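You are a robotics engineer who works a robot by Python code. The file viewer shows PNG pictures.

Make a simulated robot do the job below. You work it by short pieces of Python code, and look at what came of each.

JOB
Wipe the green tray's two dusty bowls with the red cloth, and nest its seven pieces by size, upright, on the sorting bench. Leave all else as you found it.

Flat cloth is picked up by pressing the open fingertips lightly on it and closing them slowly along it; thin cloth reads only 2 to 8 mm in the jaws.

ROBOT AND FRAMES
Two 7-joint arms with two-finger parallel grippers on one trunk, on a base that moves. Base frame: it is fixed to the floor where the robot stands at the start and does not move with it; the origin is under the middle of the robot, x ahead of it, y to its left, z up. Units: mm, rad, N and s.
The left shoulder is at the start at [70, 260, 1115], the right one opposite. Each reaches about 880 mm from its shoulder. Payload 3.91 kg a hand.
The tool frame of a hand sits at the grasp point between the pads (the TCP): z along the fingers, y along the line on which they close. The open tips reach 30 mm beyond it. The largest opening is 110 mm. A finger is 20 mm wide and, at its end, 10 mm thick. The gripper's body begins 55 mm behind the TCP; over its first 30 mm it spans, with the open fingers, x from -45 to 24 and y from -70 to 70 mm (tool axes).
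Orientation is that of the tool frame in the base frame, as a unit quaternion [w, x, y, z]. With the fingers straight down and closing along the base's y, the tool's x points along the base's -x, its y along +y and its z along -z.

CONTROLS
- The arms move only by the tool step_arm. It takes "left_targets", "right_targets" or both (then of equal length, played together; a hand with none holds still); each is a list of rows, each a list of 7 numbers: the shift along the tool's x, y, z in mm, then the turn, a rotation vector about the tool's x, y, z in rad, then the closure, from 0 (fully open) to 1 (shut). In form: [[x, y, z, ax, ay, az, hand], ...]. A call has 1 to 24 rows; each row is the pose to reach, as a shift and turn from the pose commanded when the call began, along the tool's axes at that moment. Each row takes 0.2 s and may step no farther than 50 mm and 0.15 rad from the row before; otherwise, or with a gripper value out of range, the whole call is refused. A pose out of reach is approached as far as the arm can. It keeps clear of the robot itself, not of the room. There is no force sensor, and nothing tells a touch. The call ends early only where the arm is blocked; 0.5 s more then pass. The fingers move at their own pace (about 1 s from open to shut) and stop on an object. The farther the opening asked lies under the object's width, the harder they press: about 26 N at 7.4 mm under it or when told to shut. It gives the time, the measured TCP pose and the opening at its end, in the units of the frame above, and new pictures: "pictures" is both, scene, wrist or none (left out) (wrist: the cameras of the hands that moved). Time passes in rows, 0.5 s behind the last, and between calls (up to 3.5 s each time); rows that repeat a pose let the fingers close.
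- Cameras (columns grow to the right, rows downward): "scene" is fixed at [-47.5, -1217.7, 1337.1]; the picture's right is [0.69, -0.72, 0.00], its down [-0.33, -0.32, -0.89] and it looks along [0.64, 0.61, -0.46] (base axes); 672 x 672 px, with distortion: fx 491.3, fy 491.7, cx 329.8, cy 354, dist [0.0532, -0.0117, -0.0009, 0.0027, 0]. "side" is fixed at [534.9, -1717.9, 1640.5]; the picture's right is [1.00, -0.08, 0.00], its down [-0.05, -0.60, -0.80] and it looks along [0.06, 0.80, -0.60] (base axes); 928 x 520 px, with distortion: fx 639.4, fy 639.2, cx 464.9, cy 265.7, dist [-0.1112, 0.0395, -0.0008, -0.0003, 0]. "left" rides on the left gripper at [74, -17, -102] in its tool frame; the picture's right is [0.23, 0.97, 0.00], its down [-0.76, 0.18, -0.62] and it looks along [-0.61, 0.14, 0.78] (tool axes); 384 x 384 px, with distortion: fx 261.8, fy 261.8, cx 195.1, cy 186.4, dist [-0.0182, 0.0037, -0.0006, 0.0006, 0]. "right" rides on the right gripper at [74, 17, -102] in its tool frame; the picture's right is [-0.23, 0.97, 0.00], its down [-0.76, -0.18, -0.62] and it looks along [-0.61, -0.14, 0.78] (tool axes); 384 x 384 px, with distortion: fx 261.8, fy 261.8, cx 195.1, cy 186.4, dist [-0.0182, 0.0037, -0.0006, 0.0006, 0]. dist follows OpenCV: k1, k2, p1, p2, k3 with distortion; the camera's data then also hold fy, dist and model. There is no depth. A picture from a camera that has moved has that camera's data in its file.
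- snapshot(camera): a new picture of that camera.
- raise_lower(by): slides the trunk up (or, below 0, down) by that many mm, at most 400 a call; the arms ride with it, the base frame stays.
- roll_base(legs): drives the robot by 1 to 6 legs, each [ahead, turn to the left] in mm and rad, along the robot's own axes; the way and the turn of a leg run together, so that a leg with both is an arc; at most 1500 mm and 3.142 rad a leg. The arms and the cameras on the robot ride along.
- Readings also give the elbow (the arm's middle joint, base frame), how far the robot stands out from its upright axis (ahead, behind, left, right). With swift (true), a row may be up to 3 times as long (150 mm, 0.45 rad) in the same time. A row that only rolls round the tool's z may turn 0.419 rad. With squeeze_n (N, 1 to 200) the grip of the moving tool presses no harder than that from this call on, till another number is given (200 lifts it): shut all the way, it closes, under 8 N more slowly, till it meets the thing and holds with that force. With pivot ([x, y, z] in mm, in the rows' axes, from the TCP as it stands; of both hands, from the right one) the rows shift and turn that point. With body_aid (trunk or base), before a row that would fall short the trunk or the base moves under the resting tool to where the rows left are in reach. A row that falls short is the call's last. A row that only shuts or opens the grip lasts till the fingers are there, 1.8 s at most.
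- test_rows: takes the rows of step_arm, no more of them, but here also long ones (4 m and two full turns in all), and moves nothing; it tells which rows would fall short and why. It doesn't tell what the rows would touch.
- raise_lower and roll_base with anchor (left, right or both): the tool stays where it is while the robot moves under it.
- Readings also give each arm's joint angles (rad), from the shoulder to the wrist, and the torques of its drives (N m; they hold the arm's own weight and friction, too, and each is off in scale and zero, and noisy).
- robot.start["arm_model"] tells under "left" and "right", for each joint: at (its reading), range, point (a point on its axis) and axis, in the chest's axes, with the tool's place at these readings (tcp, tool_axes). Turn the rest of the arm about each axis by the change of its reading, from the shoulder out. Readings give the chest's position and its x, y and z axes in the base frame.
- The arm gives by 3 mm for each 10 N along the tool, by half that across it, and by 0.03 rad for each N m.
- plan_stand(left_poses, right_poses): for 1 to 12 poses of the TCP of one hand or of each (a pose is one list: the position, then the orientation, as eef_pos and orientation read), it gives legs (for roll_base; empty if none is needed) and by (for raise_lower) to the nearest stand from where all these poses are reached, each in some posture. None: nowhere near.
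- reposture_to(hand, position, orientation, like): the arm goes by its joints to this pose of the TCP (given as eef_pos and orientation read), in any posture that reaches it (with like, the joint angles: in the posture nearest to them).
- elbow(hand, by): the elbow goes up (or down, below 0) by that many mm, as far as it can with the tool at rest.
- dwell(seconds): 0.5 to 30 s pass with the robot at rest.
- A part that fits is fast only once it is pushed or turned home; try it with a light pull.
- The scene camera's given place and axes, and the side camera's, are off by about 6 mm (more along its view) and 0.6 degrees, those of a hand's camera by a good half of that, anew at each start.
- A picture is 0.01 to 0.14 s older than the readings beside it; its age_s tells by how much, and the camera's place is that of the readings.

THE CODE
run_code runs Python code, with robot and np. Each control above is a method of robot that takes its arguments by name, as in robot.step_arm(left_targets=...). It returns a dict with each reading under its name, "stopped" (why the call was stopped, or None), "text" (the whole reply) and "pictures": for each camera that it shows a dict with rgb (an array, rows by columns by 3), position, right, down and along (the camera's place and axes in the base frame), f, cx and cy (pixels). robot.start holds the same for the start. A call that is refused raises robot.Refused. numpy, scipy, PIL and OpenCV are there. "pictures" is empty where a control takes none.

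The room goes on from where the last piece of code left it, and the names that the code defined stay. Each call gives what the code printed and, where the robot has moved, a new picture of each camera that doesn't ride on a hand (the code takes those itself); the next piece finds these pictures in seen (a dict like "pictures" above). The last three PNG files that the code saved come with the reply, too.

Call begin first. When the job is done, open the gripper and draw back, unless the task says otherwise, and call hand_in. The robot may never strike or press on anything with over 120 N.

Request:
begin()

```text
The code runs in /workdir/runs/start0.
time: 0.0
left_eef_pos: [315.5, -39.3, 1017.1]
left_orientation: [0.0, 0.0, 1.0, 0.001]
left_gripper_width: 109.8
left_joint angles: [2.169, -0.094, -1.52, 2.084, -1.241, 0.503, -2.433]
left_joint torques: [13.79, 5.29, 4.12, -3.7, 0.04, 0.38, 0.1]
left_elbow: [375.4, 193.5, 1328.8]
right_eef_pos: [231.8, -743.4, 1069.8]
right_orientation: [0.0, 0.0, 1.0, 0.001]
right_gripper_width: 109.8
right_joint angles: [2.758, 0.531, 1.737, 1.564, 0.52, 0.934, 2.15]
right_joint torques: [8.75, -17.13, -3.08, -5.88, -0.1, -0.26, 0.13]
right_elbow: [190.5, -479.6, 1404.0]
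trunk travel left (down, up): [-625.0, 315.0]
robot x, y, heading: [1.0, 3.5, 0.002]
stands out: [466.0, 284.0, 323.0, 814.0]
chest position: [3.7, -0.5, 1115.3]
chest axes: [[1.0, 0.0001, -0.0031], [-0.0001, 1.0, 0.0002], [0.0031, -0.0002, 1.0]]
at 0 s; pictures: scene, side
```

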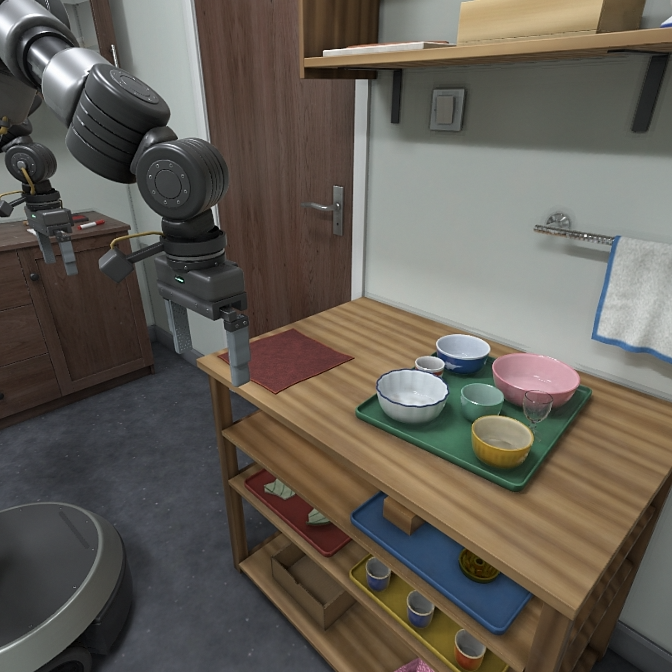

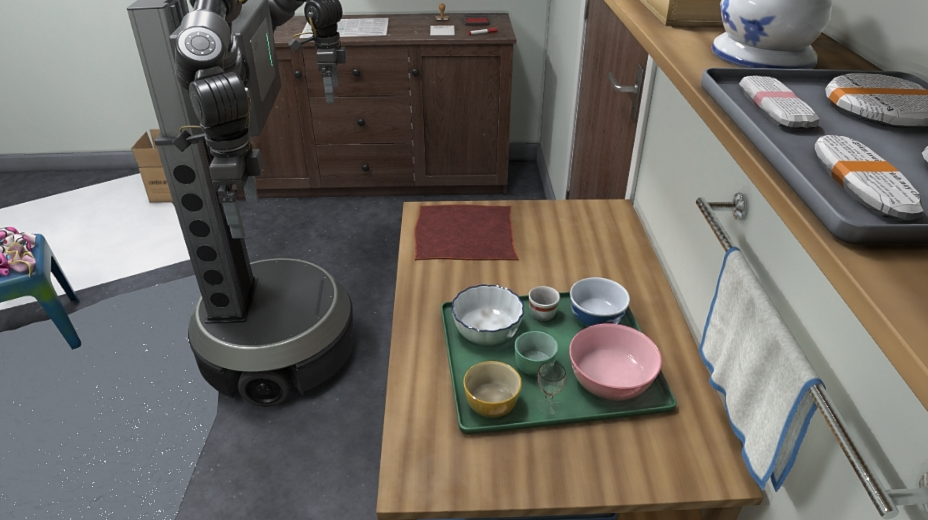

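```python
from PIL import Image
import cv2, json
print(robot.start.keys())
for k,v in robot.start.items():
    if k not in('pictures','text'): print(k, v)
for k,p in robot.start['pictures'].items():
    print(k,{a:b for a,b in p.items() if a!='rgb'})
def crop(p,box,s,name):
    im=Image.fromarray(p['rgb']).crop(box)
    im=im.resize((int(im.width*s),int(im.height*s)),Image.LANCZOS); im.save(name)
crop(robot.start['pictures']['scene'],(340,310,610,510),4,'a.png')
crop(robot.start['pictures']['side'],(425,260,695,445),4,'b.png')
```

```text
dict_keys(['stopped', 'text', 'time', 'left_eef_pos', 'left_orientation', 'left_gripper_width', 'left_joint angles', 'left_joint torques', 'left_elbow', 'right_eef_pos', 'right_orientation', 'right_gripper_width', 'right_joint angles', 'right_joint torques', 'right_elbow', 'trunk travel left (down, up)', 'robot x, y, heading', 'stands out', 'chest position', 'chest axes', 'pictures', 'arm_model'])
stopped None
time 0.0
left_eef_pos [315.5, -39.3, 1017.1]
left_orientation [0.0, 0.0, 1.0, 0.001]
left_gripper_width 109.8
left_joint angles [2.169, -0.094, -1.52, 2.084, -1.241, 0.503, -2.433]
left_joint torques [13.79, 5.29, 4.12, -3.7, 0.04, 0.38, 0.1]
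left_elbow [375.4, 193.5, 1328.8]
right_eef_pos [231.8, -743.4, 1069.8]
right_orientation [0.0, 0.0, 1.0, 0.001]
right_gripper_width 109.8
right_joint angles [2.758, 0.531, 1.737, 1.564, 0.52, 0.934, 2.15]
right_joint torques [8.75, -17.13, -3.08, -5.88, -0.1, -0.26, 0.13]
right_elbow [190.5, -479.6, 1404.0]
trunk travel left (down, up) [-625.0, 315.0]
robot x, y, heading [1.0, 3.5, 0.002]
stands out [466.0, 284.0, 323.0, 814.0]
chest position [3.7, -0.5, 1115.3]
chest axes [[1.0, 0.0001, -0.0031], [-0.0001, 1.0, 0.0002], [0.0031, -0.0002, 1.0]]
arm_model {'left': {'at': [2.1691, -0.09477, -1.51983, 2.08375, -1.24128, 0.50283, -2.43264], 'range': [[-1.15192, 2.96706], [-0.40143, 2.56563], [-2.56563, 2.56563], [0.03491, 2.51327], [-1.46608, 1.46608], [-2.00713, 2.00713], [-3.00197, 3.00197]], 'point': [[66.6, 188.0, -0.3], [66.6, 260.3, -0.3], [159.8, 249.6, 63.6], [373.9, 193.8, 212.5], [279.4, -14.2, 161.1], [308.1, -38.5, 93.3], [308.4, -38.5, 38.3]], 'axis': [[0.0, -1.0, 0.0002], [-0.5657, 0.0001, 0.8246], [-0.8209, 0.0945, -0.5632], [0.561, -0.0508, -0.8262], [-0.6629, 0.5702, -0.4852], [0.6507, 0.7594, 0.0035], [-0.0051, -0.0002, 1.0]], 'slides': [False, False, False, False, False, False, False], 'tcp': [309.1, -38.5, -96.7], 'tool_axes': [[-1.0, -0.0005, -0.0051], [-0.0005, 1.0, 0.0002], [0.0051, 0.0002, -1.0]]}, 'right': {'at': [2.75779, 0.53023, 1.7359, 1.56294, 0.51958, 0.93323, 2.15094], 'range': [[-1.15192, 2.96706], [-0.40143, 2.56563], [-2.56563, 2.56563], [0.03491, 2.51327], [-1.46608, 1.46608], [-2.00713, 2.00713], [-3.00197, 3.00197]], 'point': [[66.6, -187.6, -0.2], [66.6, -260.0, -0.2], [103.0, -317.4, 90.7], [186.9, -477.7, 286.6], [189.8, -691.6, 191.4], [224.2, -743.7, 145.4], [224.6, -743.6, 90.4]], 'axis': [[0.0, -1.0, 0.0002], [0.9284, -0.0001, -0.3717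], [0.3206, -0.5056, 0.801], [0.9466, 0.1418, -0.2894], [0.3209, -0.499, 0.805], [0.8368, 0.5476, 0.0059], [0.0063, 0.0011, -1.0]], 'slides': [False, False, False, False, False, False, False], 'tcp': [225.4, -743.5, -44.6], 'tool_axes': [[-1.0, 0.0007, -0.0063], [0.0006, 1.0, 0.0011], [0.0063, 0.0011, -1.0]]}}
scene {'position': array([  -47.5, -1217.7,  1337.1]), 'right': array([ 0.6908, -0.7231,  0.    ]), 'down': array([-0.334 , -0.3191, -0.8869]), 'along': array([ 0.6413,  0.6127, -0.4619]), 'f': 491.3, 'cx': 329.8, 'cy': 354.0, 'fy': 491.7, 'dist': array([ 0.0532, -0.0117, -0.0009,  0.0027,  0.    ]), 'model': 'radial', 'age_s': 0.103}
right {'position': array([ 158.1, -725.8, 1171.8]), 'right': array([0.2277, 0.9737, 0.003 ]), 'down': array([ 0.7606, -0.1798,  0.6239]), 'along': array([ 0.608 , -0.1398, -0.7815]), 'f': 261.8, 'cx': 195.1, 'cy': 186.4, 'fy': 261.8, 'dist': array([-0.0182,  0.0037, -0.0006,  0.0006,  0.    ]), 'model': 'radial', 'age_s': 0.102}
left {'position': array([ 241.2,  -56.6, 1119.9]), 'right': array([-2.277e-01,  9.737e-01,  6.000e-04]), 'down': array([0.7629, 0.178 , 0.6216]), 'along': array([ 0.6051,  0.142 , -0.7834]), 'f': 261.8, 'cx': 195.1, 'cy': 186.4, 'fy': 261.8, 'dist': array([-0.0182,  0.0037, -0.0006,  0.0006,  0.    ]), 'model': 'radial', 'age_s': 0.1}
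side {'position': array([  534.9, -1717.9,  1640.5]), 'right': array([ 0.9969, -0.0788,  0.    ]), 'down': array([-0.0471, -0.5957, -0.8018]), 'along': array([ 0.0632,  0.7993, -0.5976]), 'f': 639.4, 'cx': 464.9, 'cy': 265.7, 'fy': 639.2, 'dist': array([-0.1112,  0.0395, -0.0008, -0.0003,  0.    ]), 'model': 'radial', 'age_s': 0.097}
at 0 s; pictures: a.png, b.png
```

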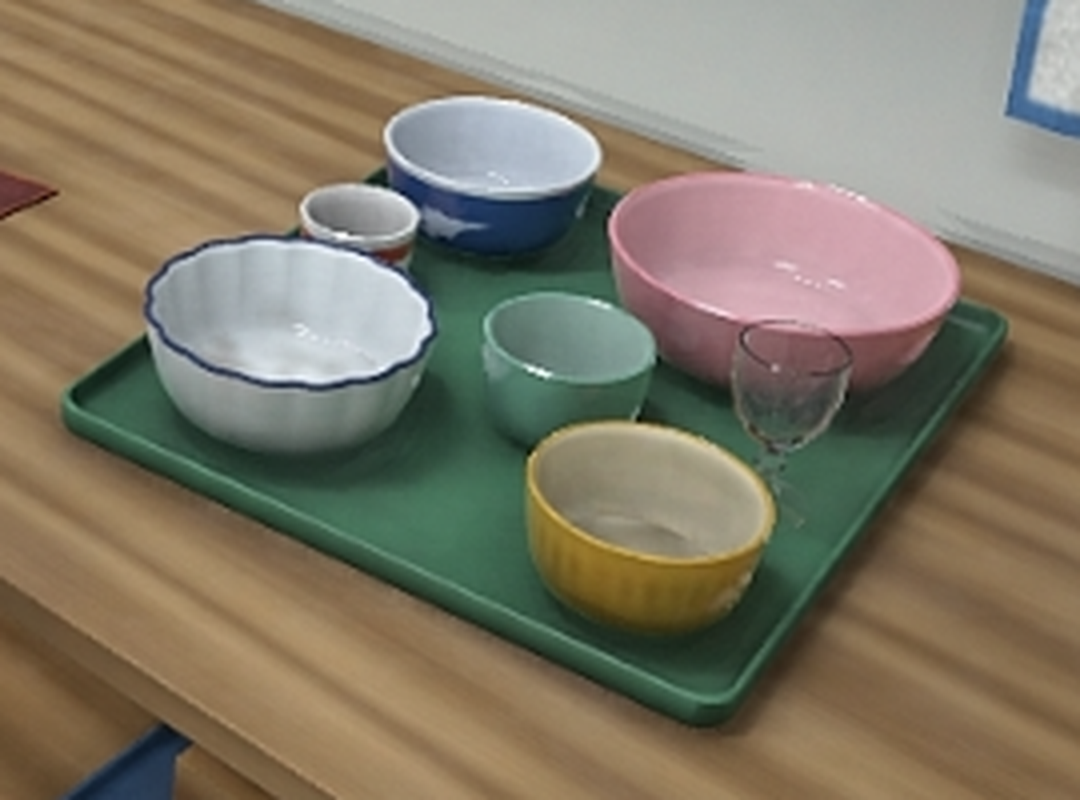

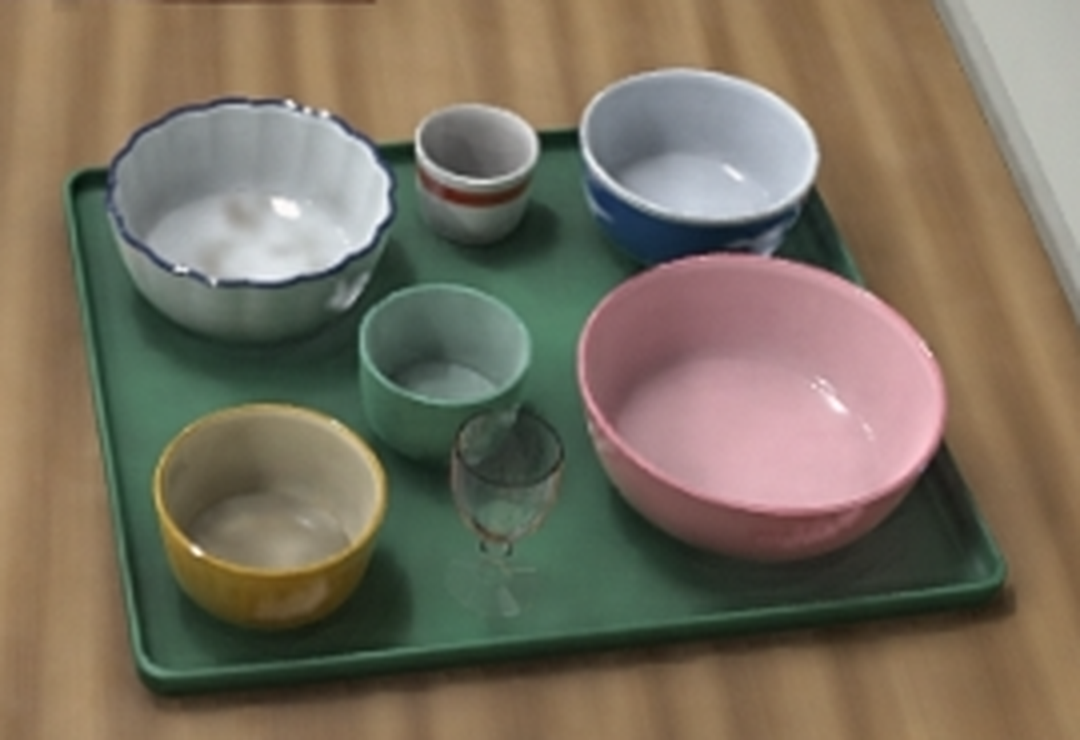

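```python
from scipy.spatial.transform import Rotation as Rot
from scipy.optimize import least_squares
np.set_printoptions(precision=3,suppress=True,linewidth=150)
def KM(p): return np.array([[p['f'],0,p['cx']],[0,p.get('fy',p['f']),p['cy']],[0,0,1.]])
def RM(p): return np.array([p['right'],p['down'],p['along']],float).T
def ray(p,uv):
    n=cv2.undistortPoints(np.array(uv,float).reshape(-1,1,2),KM(p),np.array(p['dist'],float)).reshape(-1,2)
    d=np.c_[n,np.ones(len(n))]@RM(p).T
    d/=np.linalg.norm(d,axis=1)[:,None]
    return d if np.ndim(uv)>1 else d[0]
def proj(p,X):
    X=np.array(X,float); one=X.ndim==1
    c=(X.reshape(-1,3)-p['position'])@RM(p)
    uv,_=cv2.projectPoints(c.reshape(-1,1,3),np.zeros(3),np.zeros(3),KM(p),np.array(p['dist'],float))
    uv=uv.reshape(-1,2)
    return uv[0] if one else uv
def onz(p,uv,z):
    d=ray(p,uv); o=np.array(p['position'])
    t=(z-o[2])/d[...,2]
    return o+d*(t[...,None] if np.ndim(t) else t)
def tri(obs):
    A=np.zeros((3,3));b=np.zeros(3);L=[]
    for p,uv in obs:
        d=ray(p,uv);M=np.eye(3)-np.outer(d,d);A+=M;b+=M@p['position'];L.append((M,p['position']))
    X=np.linalg.solve(A,b)
    return X,[round(float(np.linalg.norm(M@(X-o))),1) for M,o in L]
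S0=robot.start['pictures']['scene'];D0=robot.start['pictures']['side']
a=lambda u,v:(340+u/4-.375,310+v/4-.375)
b=lambda u,v:(425+u/4-.375,260+v/4-.375)
for n,s,d in [('table NL',(197,361),(403,202)),('table FL',(363,297),(632,199)),('table NR',(577,611),(377,513)),
  ('cloth FR',(354,358),(518,259)),('cloth NR',(276,393),(415,259)),('cloth FL',(293,329),(511,206)),
  ('tray NL',a(65,403),b(70,178)),('tray NR',a(712,708),b(150,680)),('tray FR',a(1003,318),b(1000,577)),
  ('white',a(291,310),b(252,191)),('cup',a(360,215),b(477,146)),('blue',a(493,146),b(699,144)),('pink',a(785,255),b(762,384)),('green',a(570,337),b(445,344)),('yellow',a(652,490),b(271,483)),('glass',a(795,347),b(508,448))]:
    print(n,*tri([(S0,s),(D0,d)]))
crop(robot.start['pictures']['right'],(0,0,384,384),2,'a.png')
crop(robot.start['pictures']['left'],(0,0,384,384),2,'b.png')
```

```text
table NL [ 486.627 -264.849  773.354] [0.7, 0.7]
table FL [1103.967 -268.459  762.861] [5.7, 5.7]
table NR [  447.079 -1163.906   771.916] [6.7, 6.7]
cloth FR [ 751.125 -537.986  776.138] [4.6, 4.6]
cloth NR [ 514.401 -524.845  779.107] [3.7, 3.7]
cloth FL [ 767.217 -302.196  773.923] [3.9, 3.9]
tray NL [ 568.345 -702.285  790.5  ] [4.6, 4.6]
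tray NR [  586.844 -1023.372   785.793] [7.2, 7.2]
tray FR [  963.494 -1001.939   788.686] [7.6, 7.6]
white [ 654.613 -771.052  834.532] [4.8, 4.8]
cup [ 773.146 -733.312  825.226] [5.6, 5.6]
blue [ 883.58  -747.902  831.385] [5.9, 5.9]
pink [ 869.855 -920.031  833.816] [6.3, 6.3]
green [ 732.678 -877.354  828.812] [6.0, 6.0]
yellow [ 642.809 -961.906  832.344] [4.6, 4.6]
glass [ 741.157 -975.073  861.856] [6.6, 6.6]
at 0 s; pictures: a.png, b.png
```

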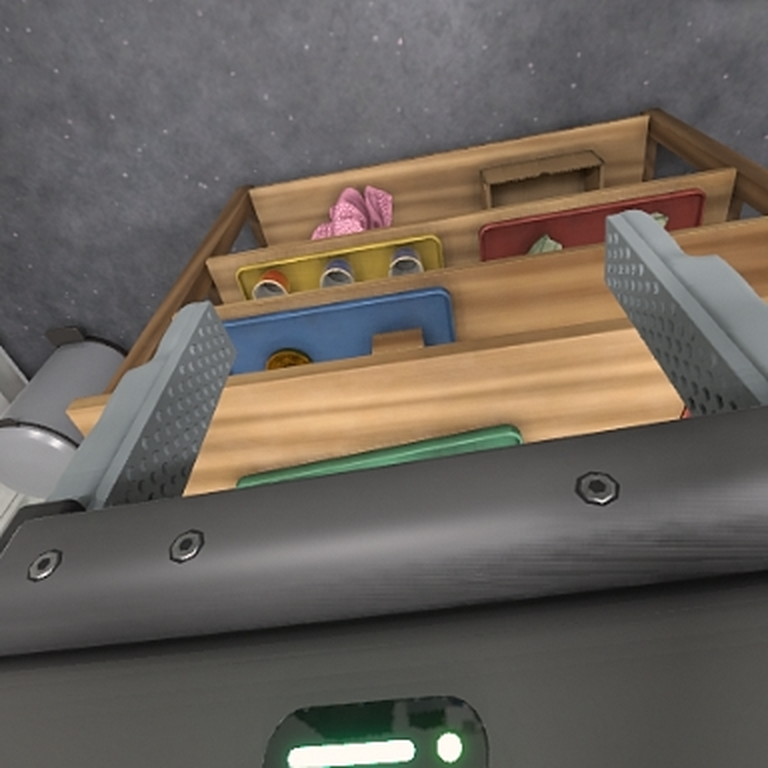

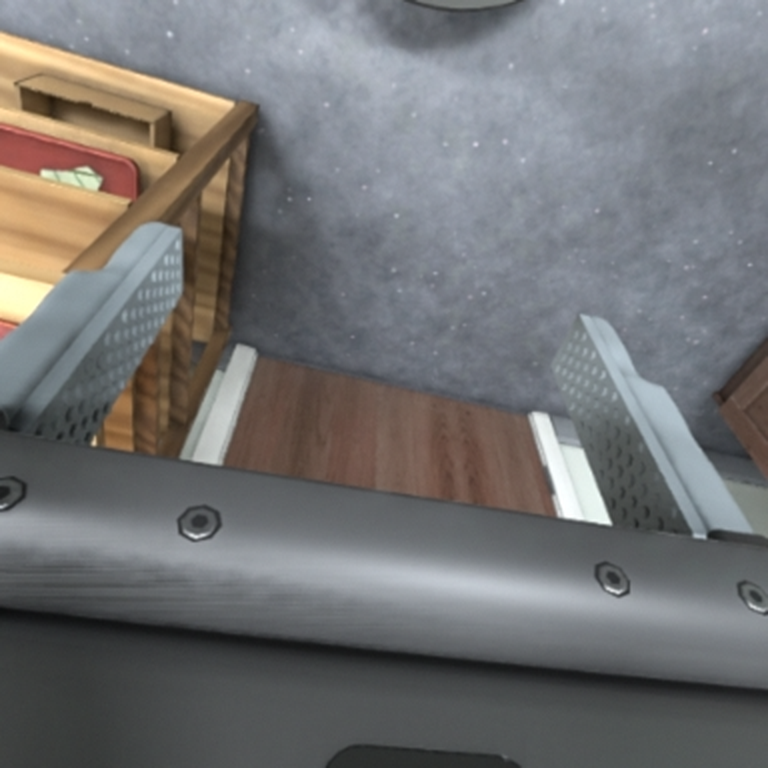

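```python
def q2R(q): return Rot.from_quat([q[1],q[2],q[3],q[0]]).as_matrix()
def R2q(R):
    q=Rot.from_matrix(R).as_quat(); return [float(q[3]),float(q[0]),float(q[1]),float(q[2])]
R0=np.diag([-1.,1,-1])
def Rz(d): return Rot.from_euler('z',d,degrees=True).as_matrix()
def Ry(d): return Rot.from_euler('y',d,degrees=True).as_matrix()
def Rx(d): return Rot.from_euler('x',d,degrees=True).as_matrix()
last=robot.start
CMD={};GR={'left':0.,'right':0.}
def meas(h,r=None):
    r=r or last
    return np.array(r[h+'_eef_pos'],float),q2R(r[h+'_orientation'])
def sync(hs=('left','right')):
    for h in hs: CMD[h]=meas(h)
sync()
def interp(p0,Ra,g0,p1,Rb,g1,v,w):
    rv=Rot.from_matrix(Ra.T@Rb).as_rotvec()
    n=max(1,int(np.ceil(max(np.linalg.norm(p1-p0)/v,np.linalg.norm(rv)/w)-1e-6)))
    return [(p0+(p1-p0)*i/n,Ra@Rot.from_rotvec(rv*i/n).as_matrix(),g0+(g1-g0)*i/n) for i in range(1,n+1)]
def rel(h,poses):
    p0,Ra=CMD[h]
    return [[*map(float,Ra.T@(p-p0)),*map(float,Rot.from_matrix(Ra.T@R).as_rotvec()),float(np.clip(g,0,1))] for p,R,g in poses]
def show(h,r=None):
    r=r or last
    p,R=meas(h,r)
    print(h,'t',r['time'],'pos',p,'err',p-CMD[h][0],'rerr',Rot.from_matrix(R@CMD[h][1].T).as_rotvec(),'w',r[h+'_gripper_width'],'stop',r['stopped'])
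def play(paths,pictures='none',quiet=False,**kw):
    global last
    n=max(len(v) for v in paths.values())
    paths={h:v+[v[-1]]*(n-len(v)) for h,v in paths.items()}
    for i in range(0,n,24):
        args={h+'_targets':rel(h,v[i:i+24]) for h,v in paths.items()}
        if pictures!='none' and i+24>=n: args['pictures']=pictures
        last=robot.step_arm(**args,**kw)
        for h,v in paths.items():
            e=v[i:i+24][-1];CMD[h]=(e[0].copy(),e[1].copy());GR[h]=e[2]
        if last['stopped']:
            print('STOPPED',last['stopped']);[show(h) for h in paths];sync(list(paths));raise RuntimeError('stopped')
    if not quiet:
        for h in paths: show(h)
    return last
def path(h,wps,v=40,w=0.12):
    p,R=CMD[h];g=GR[h];out=[]
    for wp in wps:
        p1=p if wp[0] is None else np.array(wp[0],float)
        R1=R if len(wp)<2 or wp[1] is None else wp[1]
        g1=g if len(wp)<3 or wp[2] is None else wp[2]
        out+=interp(p,R,g,p1,R1,g1,v,w);p,R,g=p1,R1,g1
    return out
def go(h,p=None,R=None,g=None,v=40,w=0.12,**kw): return play({h:path(h,[(p,R,g)],v,w)},**kw)
def test(h,wps):
    r=robot.test_rows(**{h+'_targets':rel(h,path(h,wps,1e5,10))});print(r['text'])
def snap(c): return robot.snapshot(camera=c)['pictures'][c]
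for n,uv,z in [('stool leg',(77,346),0),('stool leg2',(75,302),0),('base front',(354,330),100),('box',(170,200),0)]: print(n,onz(D0,uv,z))
test('right',[((330,-300,1070),R0)])
test('left',[((330,220,1070),R0)])
```

```text
stool leg [-801.195   81.888    0.   ]
stool leg2 [-918.383  351.425   -0.   ]
base front [273.317  -9.047 100.   ]
box [-751.589 1155.216    0.   ]
right hand would fall short: row 1 (row 1: the arm would meet the robot's body; short by 8.0 mm and 0.0 rad; the last pose is in reach with the trunk moved by -100.0 mm; with body_aid the robot looks for a place from which the rows are in reach)
every row is in reach
at 0 s; pictures: scene, side
```

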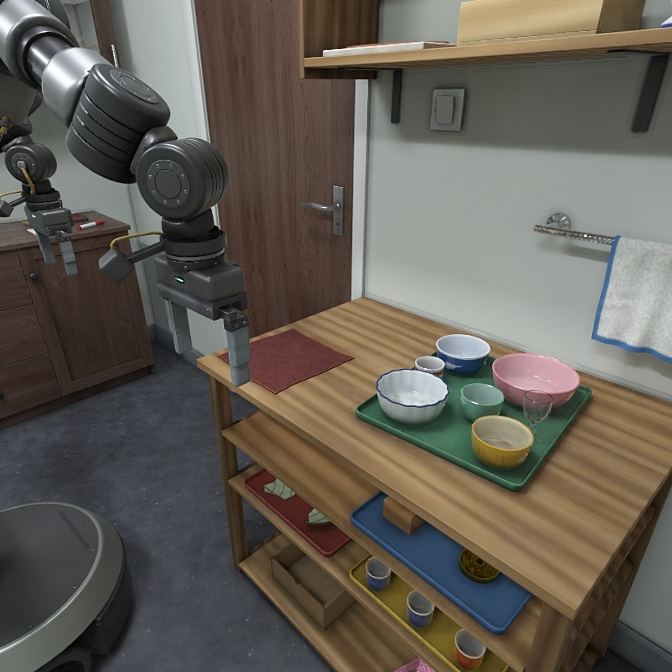

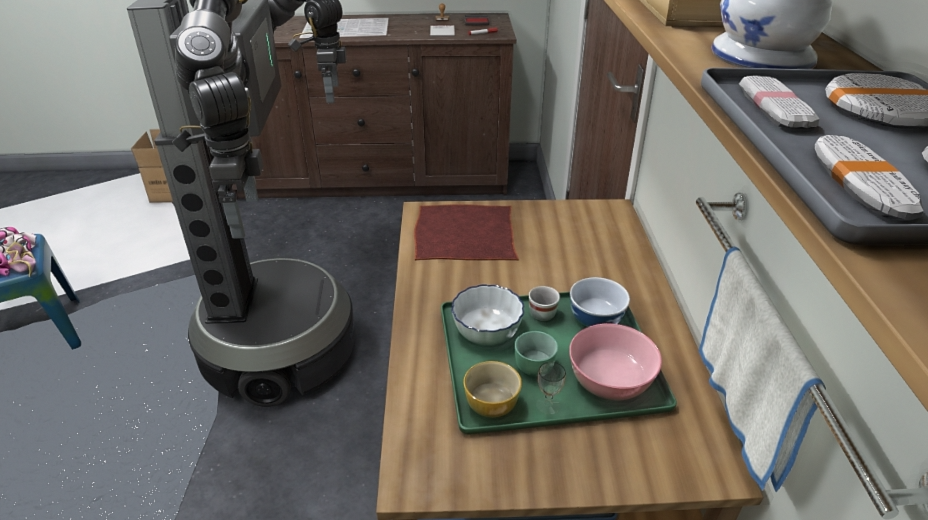

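```python
test('right',[((400,-600,1020),R0),((420,-280,1020),R0)])
test('left',[((420,220,1020),R0)])
go('left',(420,220,1020),R0)
play({'right':path('right',[((400,-600,1020),R0),((420,-280,1020),R0)])})
print(last['text'])
```

```text
right hand would fall short: row 2 (row 2: joint 3, 7 at its end (1 is at the shoulder); short by 37.0 mm and 0.0 rad; another posture of the arm reaches the last pose; with body_aid the robot looks for a place from which the rows are in reach)
left hand would fall short: row 1 (row 1: joint 3, 7 at its end (1 is at the shoulder); short by 13.0 mm and 0.0 rad; the last pose is in reach with the trunk moved by -100.0 mm; with body_aid the robot looks for a place from which the rows are in reach)
left t 3.0 pos [ 410.9  197.6 1020.4] err [ -9.1 -22.4   0.4] rerr [0.002 0.    0.   ] w 109.8 stop None
right t 7.0 pos [ 417.2 -316.3 1020.6] err [ -2.8 -36.3   0.6] rerr [ 0.    -0.004  0.008] w 109.8 stop None
time: 7.0
left_eef_pos: [411.1, 198.1, 1020.2]
left_orientation: [0.0, 0.0, 1.0, 0.001]
left_gripper_width: 109.8
left_joint angles: [2.442, 0.468, -2.138, 2.246, -0.998, 0.52, -3.004]
left_joint torques: [14.31, -1.85, 3.2, -4.11, 0.04, 0.4, 0.13]
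left_elbow: [306.5, 407.0, 1372.8]
right_eef_pos: [417.2, -316.3, 1020.6]
right_orientation: [0.002, -0.004, 1.0, 0.0]
right_gripper_width: 109.8
right_joint angles: [2.655, -0.284, 2.543, 2.239, 0.581, 0.532, 3.002]
right_joint torques: [15.5, 0.55, -4.47, -3.82, -0.12, -0.34, 0.09]
right_elbow: [264.8, -169.7, 1427.7]
right hand out of reach, approached as far as the arm can: row 15 (row 15: joint 3, 7 at its end (1 is at the shoulder); short by 37.0 mm and 0.0 rad)
right joints allow a turn about the tool's z of: [0.0, -1.047]
trunk travel left (down, up): [-625.0, 315.0]
robot x, y, heading: [1.1, 3.5, 0.002]
stands out: [462.0, 284.0, 484.0, 387.0]
chest position: [2.7, 0.4, 1115.8]
chest axes: [[1.0, 0.0001, -0.0029], [-0.0001, 1.0, -0.0005], [0.0029, 0.0005, 1.0]]
at 7 s; pictures: scene, side
```

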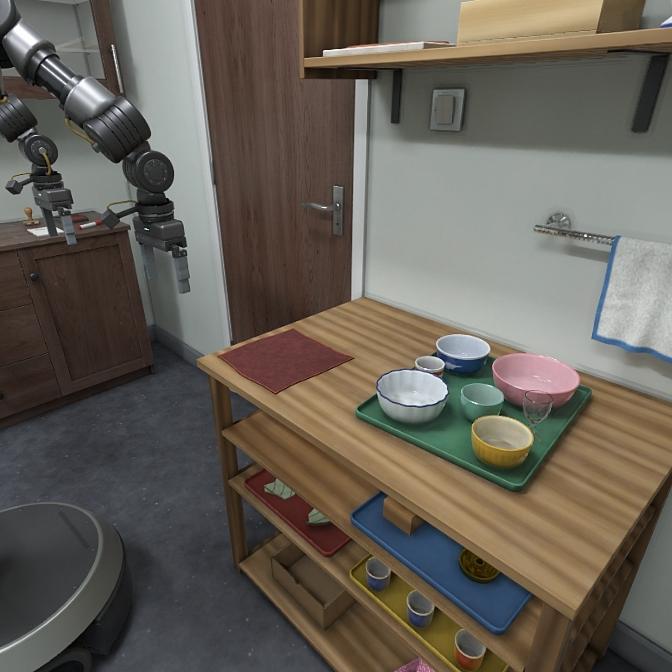

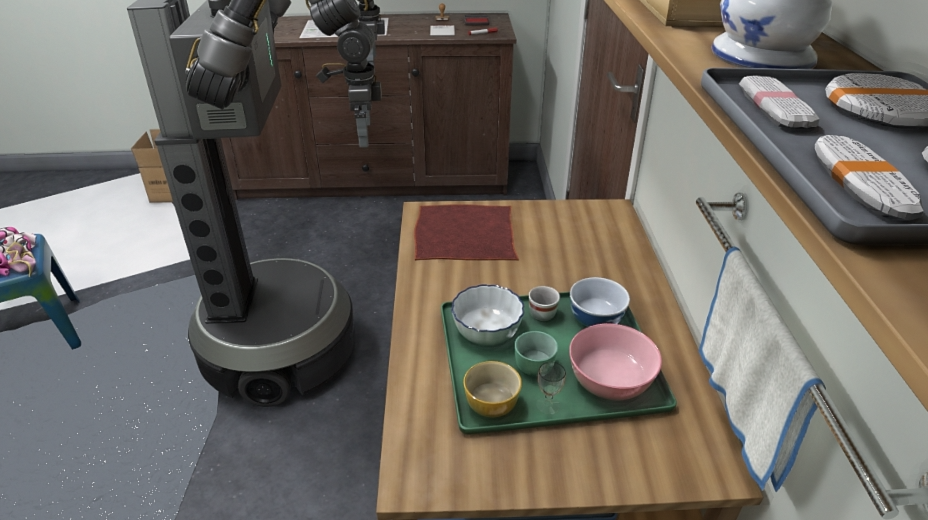

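```python
AM=robot.start['arm_model']
def fk(h,q,full=False):
    m=AM[h];R=np.eye(3);t=np.zeros(3);pts=[]
    for i in range(7):
        ax=np.array(m['axis'][i]);ax=ax/np.linalg.norm(ax);pt=np.array(m['point'][i])
        pts.append(R@pt+t)
        Ri=Rot.from_rotvec(ax*(q[i]-m['at'][i])).as_matrix()
        t=t+R@(pt-Ri@pt);R=R@Ri
    p=R@np.array(m['tcp'])+t;Rt=R@np.array(m['tool_axes']).T
    return (p,Rt,np.array(pts)) if full else (p,Rt)
def chest(r=None):
    r=r or last
    return np.array(r['chest position']),np.array(r['chest axes']).T
for h in('left','right'):
    c,C=chest();p,R=fk(h,last[h+'_joint angles']);print(c+C@p,last[h+'_eef_pos'])
def play(paths,pictures='none',quiet=False,**kw):
    global last
    n=max(len(v) for v in paths.values())
    paths={h:v+[v[-1]]*(n-len(v)) for h,v in paths.items()}
    for i in range(0,n,24):
        args={h+'_targets':rel(h,v[i:i+24]) for h,v in paths.items()}
        if pictures!='none' and i+24>=n: args['pictures']=pictures
        last=robot.step_arm(**args,**kw)
        for h,v in paths.items():
            e=v[i:i+24][-1];CMD[h]=(e[0].copy(),e[1].copy());GR[h]=e[2]
        if last['stopped'] or 'out of reach' in last['text']:
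            print('STOPPED',last['stopped'],last['text']);[show(h) for h in paths];sync(list(paths));raise RuntimeError('stopped')
    if not quiet:
        for h in paths: show(h)
    return last
sync()
def D(yaw=0): return Rz(yaw)@np.diag([1.,-1,-1])   # fingers down, tool x (camera side) toward azimuth yaw
test('right',[(None,D(90)),(None,D(0))]);test('right',[(None,D(-90)),(None,D(0))])
test('left',[(None,D(90)),(None,D(0))]);test('left',[(None,D(-90)),(None,D(0))])
```

```text
[ 407.898  197.183 1021.208] [411.1, 198.1, 1020.2]
[ 413.208 -317.317 1021.393] [417.2, -316.3, 1020.6]
right hand would fall short: row 1, 2 (row 1: joint 3, 7 at its end (1 is at the shoulder); short by 1.0 mm and 1.571 rad; another posture of the arm reaches the last pose; with body_aid the robot looks for a place from which the rows are in reach)
every row is in reach
left hand would fall short: row 1, 2 (row 1: joint 7 at its end (1 is at the shoulder); short by 0.0 mm and 1.553 rad; another posture of the arm reaches the last pose; with body_aid the robot looks for a place from which the rows are in reach)
every row is in reach
at 7 s; pictures: scene, side
```

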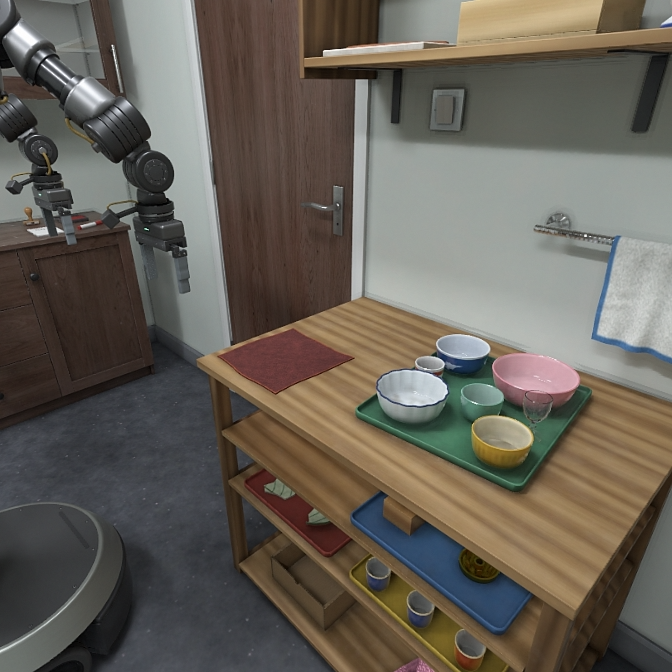

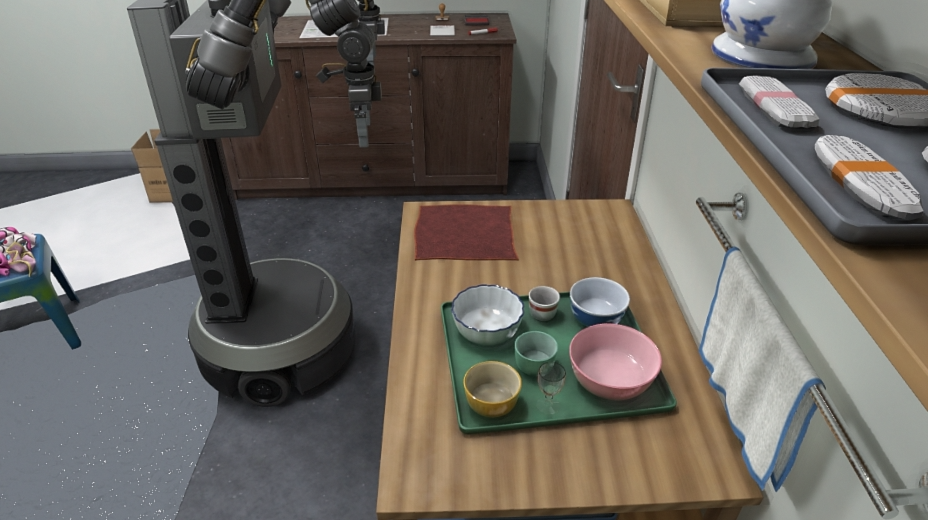

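```python
play({h:path(h,[(None,D(-90)),(None,D(0))],w=0.2) for h in('left','right')})
tx,ty=135-1,-680-3
th=np.arctan2(ty,tx);d=np.hypot(tx,ty)
last=robot.roll_base(legs=[[0,float(th)],[float(d),0],[0,float(-th-0.03)]]);sync()
print(last['text'])
```

```text
left t 10.6 pos [ 410.3  197.  1019.6] err [-0.8 -1.1 -0.6] rerr [-0.004  0.002  0.006] w 109.8 stop None
right t 10.6 pos [ 416.3 -315.  1018.5] err [-0.9  1.3 -2.1] rerr [-0.002  0.004  0.004] w 109.8 stop None
time: 21.4
left_eef_pos: [542.4, -514.8, 1020.9]
left_orientation: [0.003, 1.0, -0.023, -0.001]
left_gripper_width: 109.8
left_joint angles: [2.409, 0.489, -2.087, 2.244, -1.045, 0.52, 0.133]
left_joint torques: [14.55, -2.45, 3.3, -4.2, 0.0, 0.39, 0.08]
left_elbow: [457.3, -293.1, 1362.8]
right_eef_pos: [524.7, -1029.4, 1019.1]
right_orientation: [0.002, 1.0, -0.024, -0.001]
right_gripper_width: 109.8
right_joint angles: [2.634, -0.304, 2.522, 2.234, 0.609, 0.534, -0.122]
right_joint torques: [15.4, 0.63, -4.65, -4.27, -0.06, -0.34, 0.1]
right_elbow: [387.5, -867.8, 1420.5]
trunk travel left (down, up): [-625.0, 315.0]
robot x, y, heading: [123.7, -691.9, -0.045]
stands out: [516.0, 284.0, 490.0, 387.0]
chest position: [125.3, -692.1, 1114.8]
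chest axes: [[0.9989, -0.047, -0.0002], [0.047, 0.9989, 0.0001], [0.0002, -0.0001, 1.0]]
at 21 s; pictures: scene, side
```

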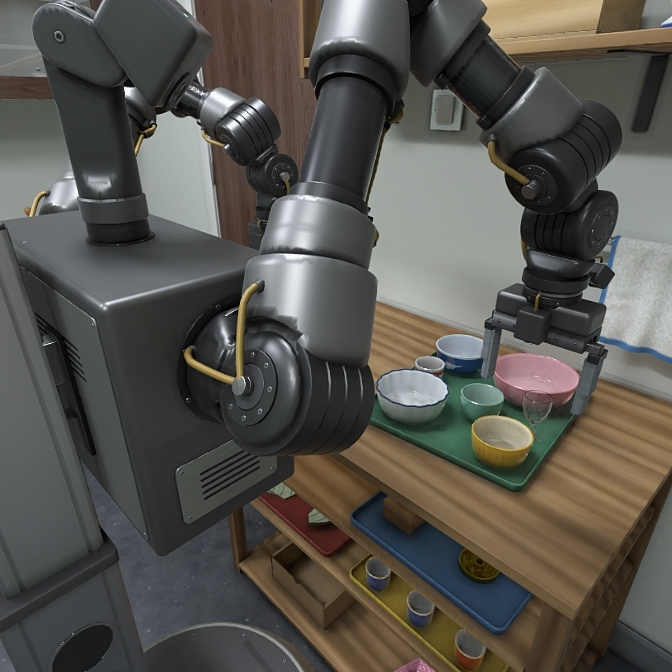

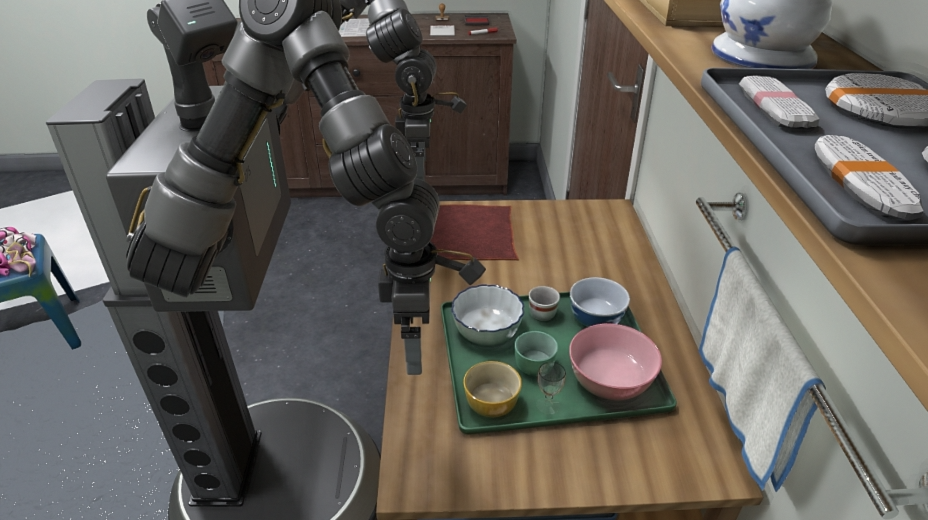

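```python
VIEWS=[]
def look(h,name=None,s=2.5):
    p=snap(h);p=dict(p);p['tcp']=meas(h);p['hand']=h;VIEWS.append(p)
    if name: crop(p,(0,0,384,300),s,name)
    return p
Rv=Ry(-25)@D(0)
test('right',[((640,-940,980),Rv),((640,-780,980),Rv),((760,-800,980),Rv),((830,-880,980),Rv)])
go('right',(640,-940,980),Rv);look('right','a.png')
go('right',(660,-790,980),Rv);look('right','b.png')
go('right',(840,-850,980),Rv);look('right','c.png')
```

```text
right hand would fall short: row 1, 2, 3, 4 (row 1: the arm would meet the robot's body; short by 135.0 mm and 0.401 rad; another posture of the arm reaches the last pose; with body_aid the robot looks for a place from which the rows are in reach)
STOPPED None time: 22.6
left_eef_pos: [542.4, -514.8, 1020.8]
left_orientation: [0.003, 1.0, -0.023, -0.001]
left_gripper_width: 109.8
left_joint angles: [2.409, 0.489, -2.087, 2.244, -1.045, 0.522, 0.133]
left_joint torques: [14.09, -1.44, 3.29, -4.08, 0.03, 0.36, 0.08]
left_elbow: [459.7, -294.0, 1360.1]
right_eef_pos: [538.2, -1017.7, 1014.4]
right_orientation: [0.001, 1.0, -0.02, 0.023]
right_gripper_width: 109.8
right_joint angles: [2.635, -0.311, 2.56, 2.231, 0.602, 0.476, -0.096]
right_joint torques: [16.53, 0.13, -4.2, -4.25, -0.01, -0.27, 0.17]
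right_elbow: [388.3, -866.5, 1422.4]
right hand out of reach, approached as far as the arm can: row 1 (row 1: the arm would meet the robot's body; short by 21.0 mm and 0.07 rad)
right joints allow a turn about the tool's z of: [2.967, 0.0]
trunk travel left (down, up): [-625.0, 315.0]
robot x, y, heading: [123.7, -691.9, -0.045]
stands out: [523.0, 284.0, 490.0, 376.0]
chest position: [125.3, -691.9, 1114.3]
chest axes: [[0.9989, -0.0477, -0.0001], [0.0477, 0.9989, -0.0001], [0.0001, 0.0001, 1.0]]
right t 22.6 pos [  538.2 -1017.7  1014.4] err [-101.8  -77.7   34.4] rerr [ 0.007  0.39  -0.04 ] w 109.8 stop None
Traceback (most recent call last):
  File "code7", line 9, in <module>
    go('right',(640,-940,980),Rv);look('right','a.png')
    ~~^^^^^^^^^^^^^^^^^^^^^^^^^^^
  File "code3", line 51, in go
    def go(h,p=None,R=None,g=None,v=40,w=0.12,**kw): return play({h:path(h,[(p,R,g)],v,w)},**kw)
                                                            ~~~~^^^^^^^^^^^^^^^^^^^^^^^^^^^^^^^^
  File "code5", line 28, in play
    print('STOPPED',last['stopped'],last['text']);[show(h) for h in paths];sync(list(paths));raise RuntimeError('stopped')
                                                                                             ^^^^^^^^^^^^^^^^^^^^^^^^^^^^^
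RuntimeError: stopped
at 23 s; pictures: scene, side
```

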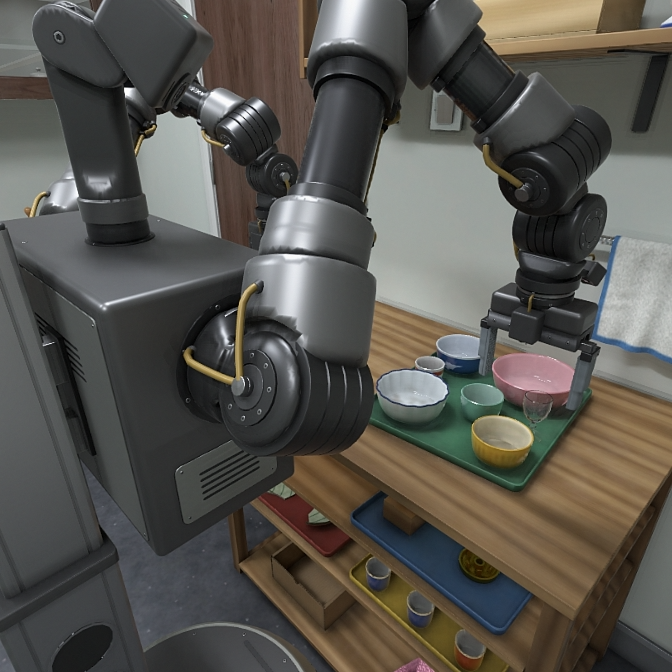

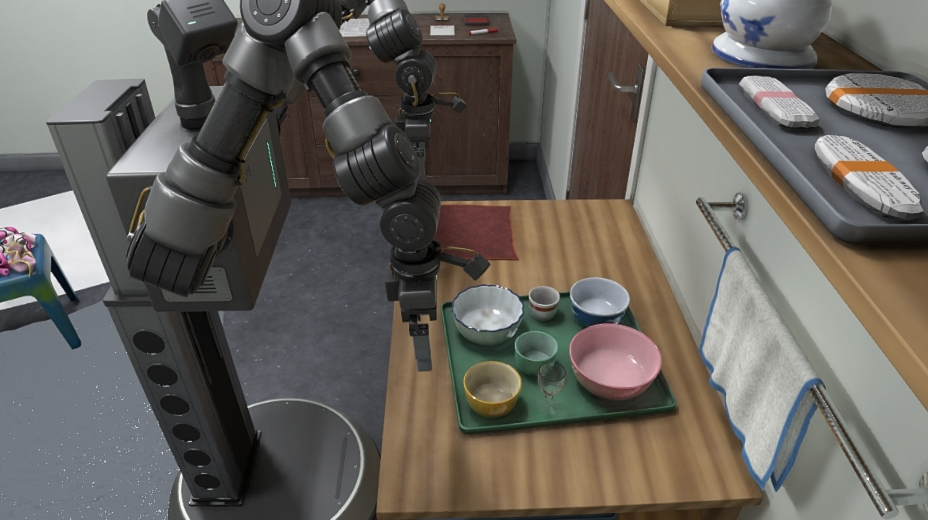

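```python
def fkw(h,q,dz=0):
    c,C=chest();p,R,pts=fk(h,q,True);c=c+[0,0,dz]
    return c+C@p,C@R,c+pts@C.T
def ik(h,p,R,q0,dz=0,wq=0.0,fix=None):
    rg=np.array(AM[h]['range']);mid=rg.mean(1);hw=(rg[:,1]-rg[:,0])/2
    def f(q):
        pp,RR,_=fkw(h,q,dz)
        return np.r_[pp-p,300*Rot.from_matrix(RR@R.T).as_rotvec(),wq*((q-mid)/hw)**3,0.01*(q-q0)]
    s=least_squares(f,np.clip(q0,rg[:,0]+1e-3,rg[:,1]-1e-3),bounds=(rg[:,0],rg[:,1]),max_nfev=80)
    return s.x,np.linalg.norm(s.fun[:6]),np.min(np.minimum(s.x-rg[:,0],rg[:,1]-s.x))
def iks(h,p,R,dz=0,n=14,wq=3):
    rg=np.array(AM[h]['range']);rs=np.random.RandomState(0);out=[]
    for i in range(n):
        q,e,m=ik(h,np.array(p,float),R,rs.uniform(rg[:,0],rg[:,1]),dz,wq)
        if e<1 and not any(np.abs(q-o[0]).max()<0.3 for o in out): out.append((q,m))
    for q,m in sorted(out,key=lambda o:-o[1]): print('  ',q,'margin %.2f'%m,'elbow',fkw(h,q,dz)[2][3].round())
    return out
import time;t0=time.time()
for dz in(0,120):
  for p,R in[((640,-940,980),Rv),((650,-950,840),D(0)),((800,-760,840),D(0))]:
    print(dz,p);iks('right',p,R,dz)
print(time.time()-t0)
```

```text
0 (640, -940, 980)
   [ 2.191  0.566 -2.065  2.143 -1.134 -0.072 -0.093] margin 0.33 elbow [  450. -1148.  1297.]
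   [-0.972  2.566  1.111  2.142 -1.164 -0.076 -0.097] margin 0.00 elbow [  452. -1151.  1291.]
0 (650, -950, 840)
   [ 1.86   0.471 -2.122  1.73  -1.121  0.193 -0.388] margin 0.34 elbow [  511. -1119.  1199.]
0 (800, -760, 840)
   [ 1.282 -0.253  0.018  0.331 -1.023 -1.673 -1.931] margin 0.15 elbow [ 544. -878. 1041.]
   [ 1.194 -0.384 -0.328  0.478  0.937 -1.784  2.64 ] margin 0.02 elbow [ 520. -820. 1015.]
120 (640, -940, 980)
   [ 1.869  0.57  -2.06   2.116 -1.11  -0.379 -0.133] margin 0.36 elbow [  493. -1151.  1319.]
120 (650, -950, 840)
   [ 1.548  0.463 -2.033  1.562 -1.1   -0.014 -0.519] margin 0.37 elbow [  523. -1116.  1213.]
   [ 1.781 -0.401  2.566  1.625  0.655  0.153  0.329] margin 0.00 elbow [ 538. -839. 1284.]
120 (800, -760, 840)
   [ 1.095 -0.259 -0.19   0.349 -0.459 -1.45  -2.418] margin 0.14 elbow [ 522. -868. 1095.]
   [ 1.089 -0.375 -0.117  0.322  0.483 -1.433  3.002] margin 0.00 elbow [ 511. -828. 1100.]
10.490248203277588
at 23 s; pictures: none, as the robot has not moved
```

```python
last=robot.raise_lower(by=100);sync()
p=np.array([560,-1000,1100.]);q,e,m=ik('right',p,D(0),np.array([2.191,0.566,-2.065,2.143,-1.134,-0.072,-0.093]),0,3);print(q,e,m)
try:
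    last=robot.reposture_to(hand='right',position=list(p),orientation=R2q(D(0)),like=[float(x) for x in q]);sync();print(last['text'])
except robot.Refused as ex: print('refused',ex)
```

```text
[ 2.344  0.672 -2.173  2.109 -1.205  0.464 -0.278] 0.02242569305080282 0.26106878862649063
refused it found no way there; nothing moved
at 24 s; pictures: scene, side
```

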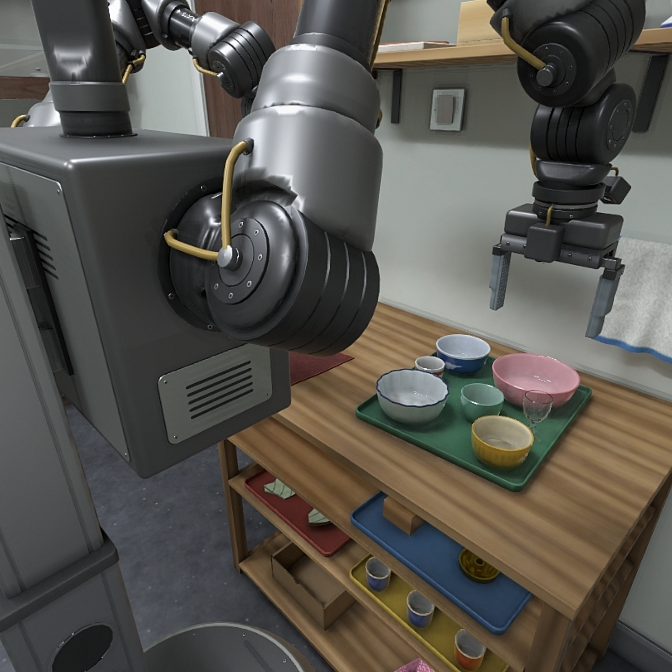

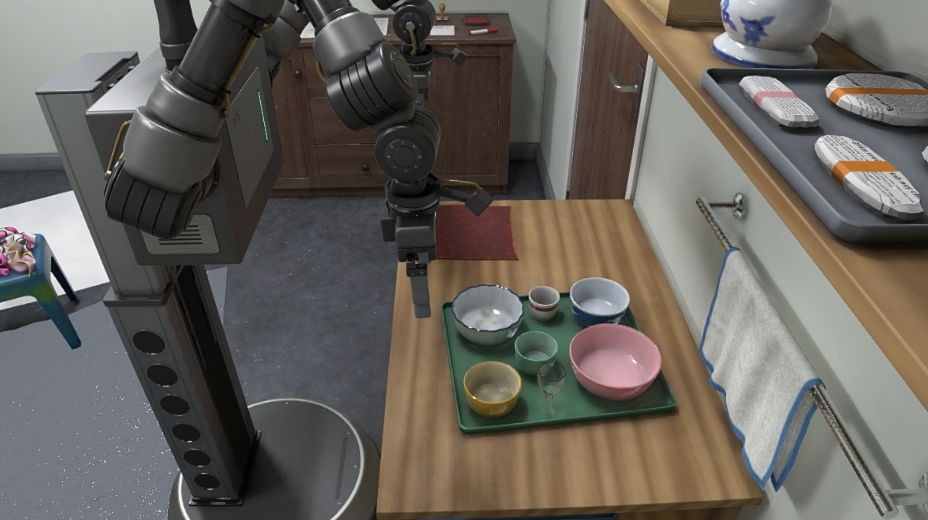

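```python
print(last['right_joint angles'])
Rl=Rx(-40)@D(90)
print(Rl)
test('right',[((480,-1150,1120),D(45)),((400,-1280,1150),Rl)])
test('right',[((480,-1150,1120),D(0)),((400,-1280,1150),D(0))])
```

```text
[2.635, -0.311, 2.56, 2.229, 0.604, 0.478, -0.096]
[[ 0.     1.     0.   ]
 [ 0.766 -0.    -0.643]
 [-0.643  0.    -0.766]]
every row is in reach
every row is in reach
at 24 s; pictures: scene, side
```

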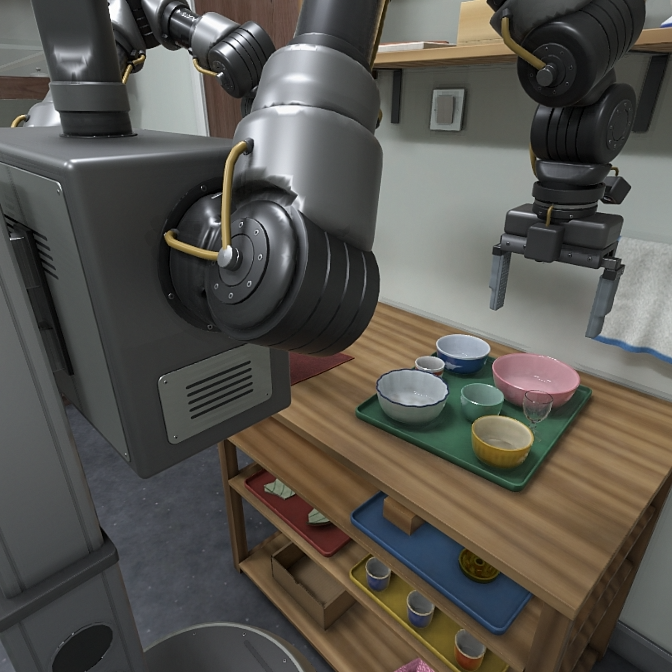

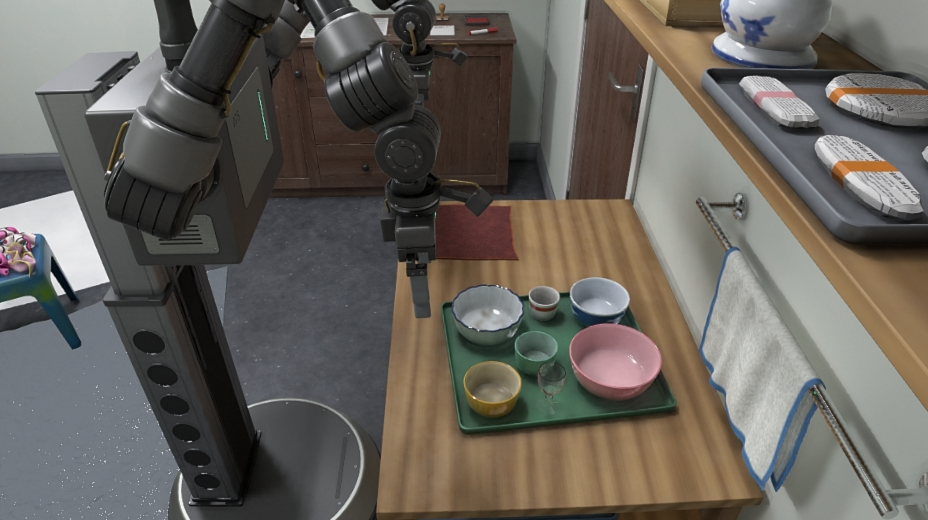

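```python
play({'right':path('right',[((480,-1150,1120),D(45)),((400,-1280,1150),Rl)])})
p=snap('right');crop(p,(0,0,384,384),2,'a.png');P1=p
go('right',(400,-1330,1200),Rx(-65)@D(90))
p=snap('right');crop(p,(0,0,384,384),2,'b.png');P2=p
print(last['right_joint angles'])
```

```text
right t 28.1 pos [  397.2 -1281.7  1149.8] err [-2.8 -1.7 -0.2] rerr [-0.004  0.002 -0.004] w 109.8 stop None
right t 29.5 pos [  396.6 -1331.6  1200.8] err [-3.4 -1.6  0.8] rerr [ 0.003 -0.001 -0.006] w 109.8 stop None
[2.244, -0.243, 1.901, 2.429, 0.077, -0.394, -2.176]
at 29 s; pictures: scene, side, a.png, b.png
```

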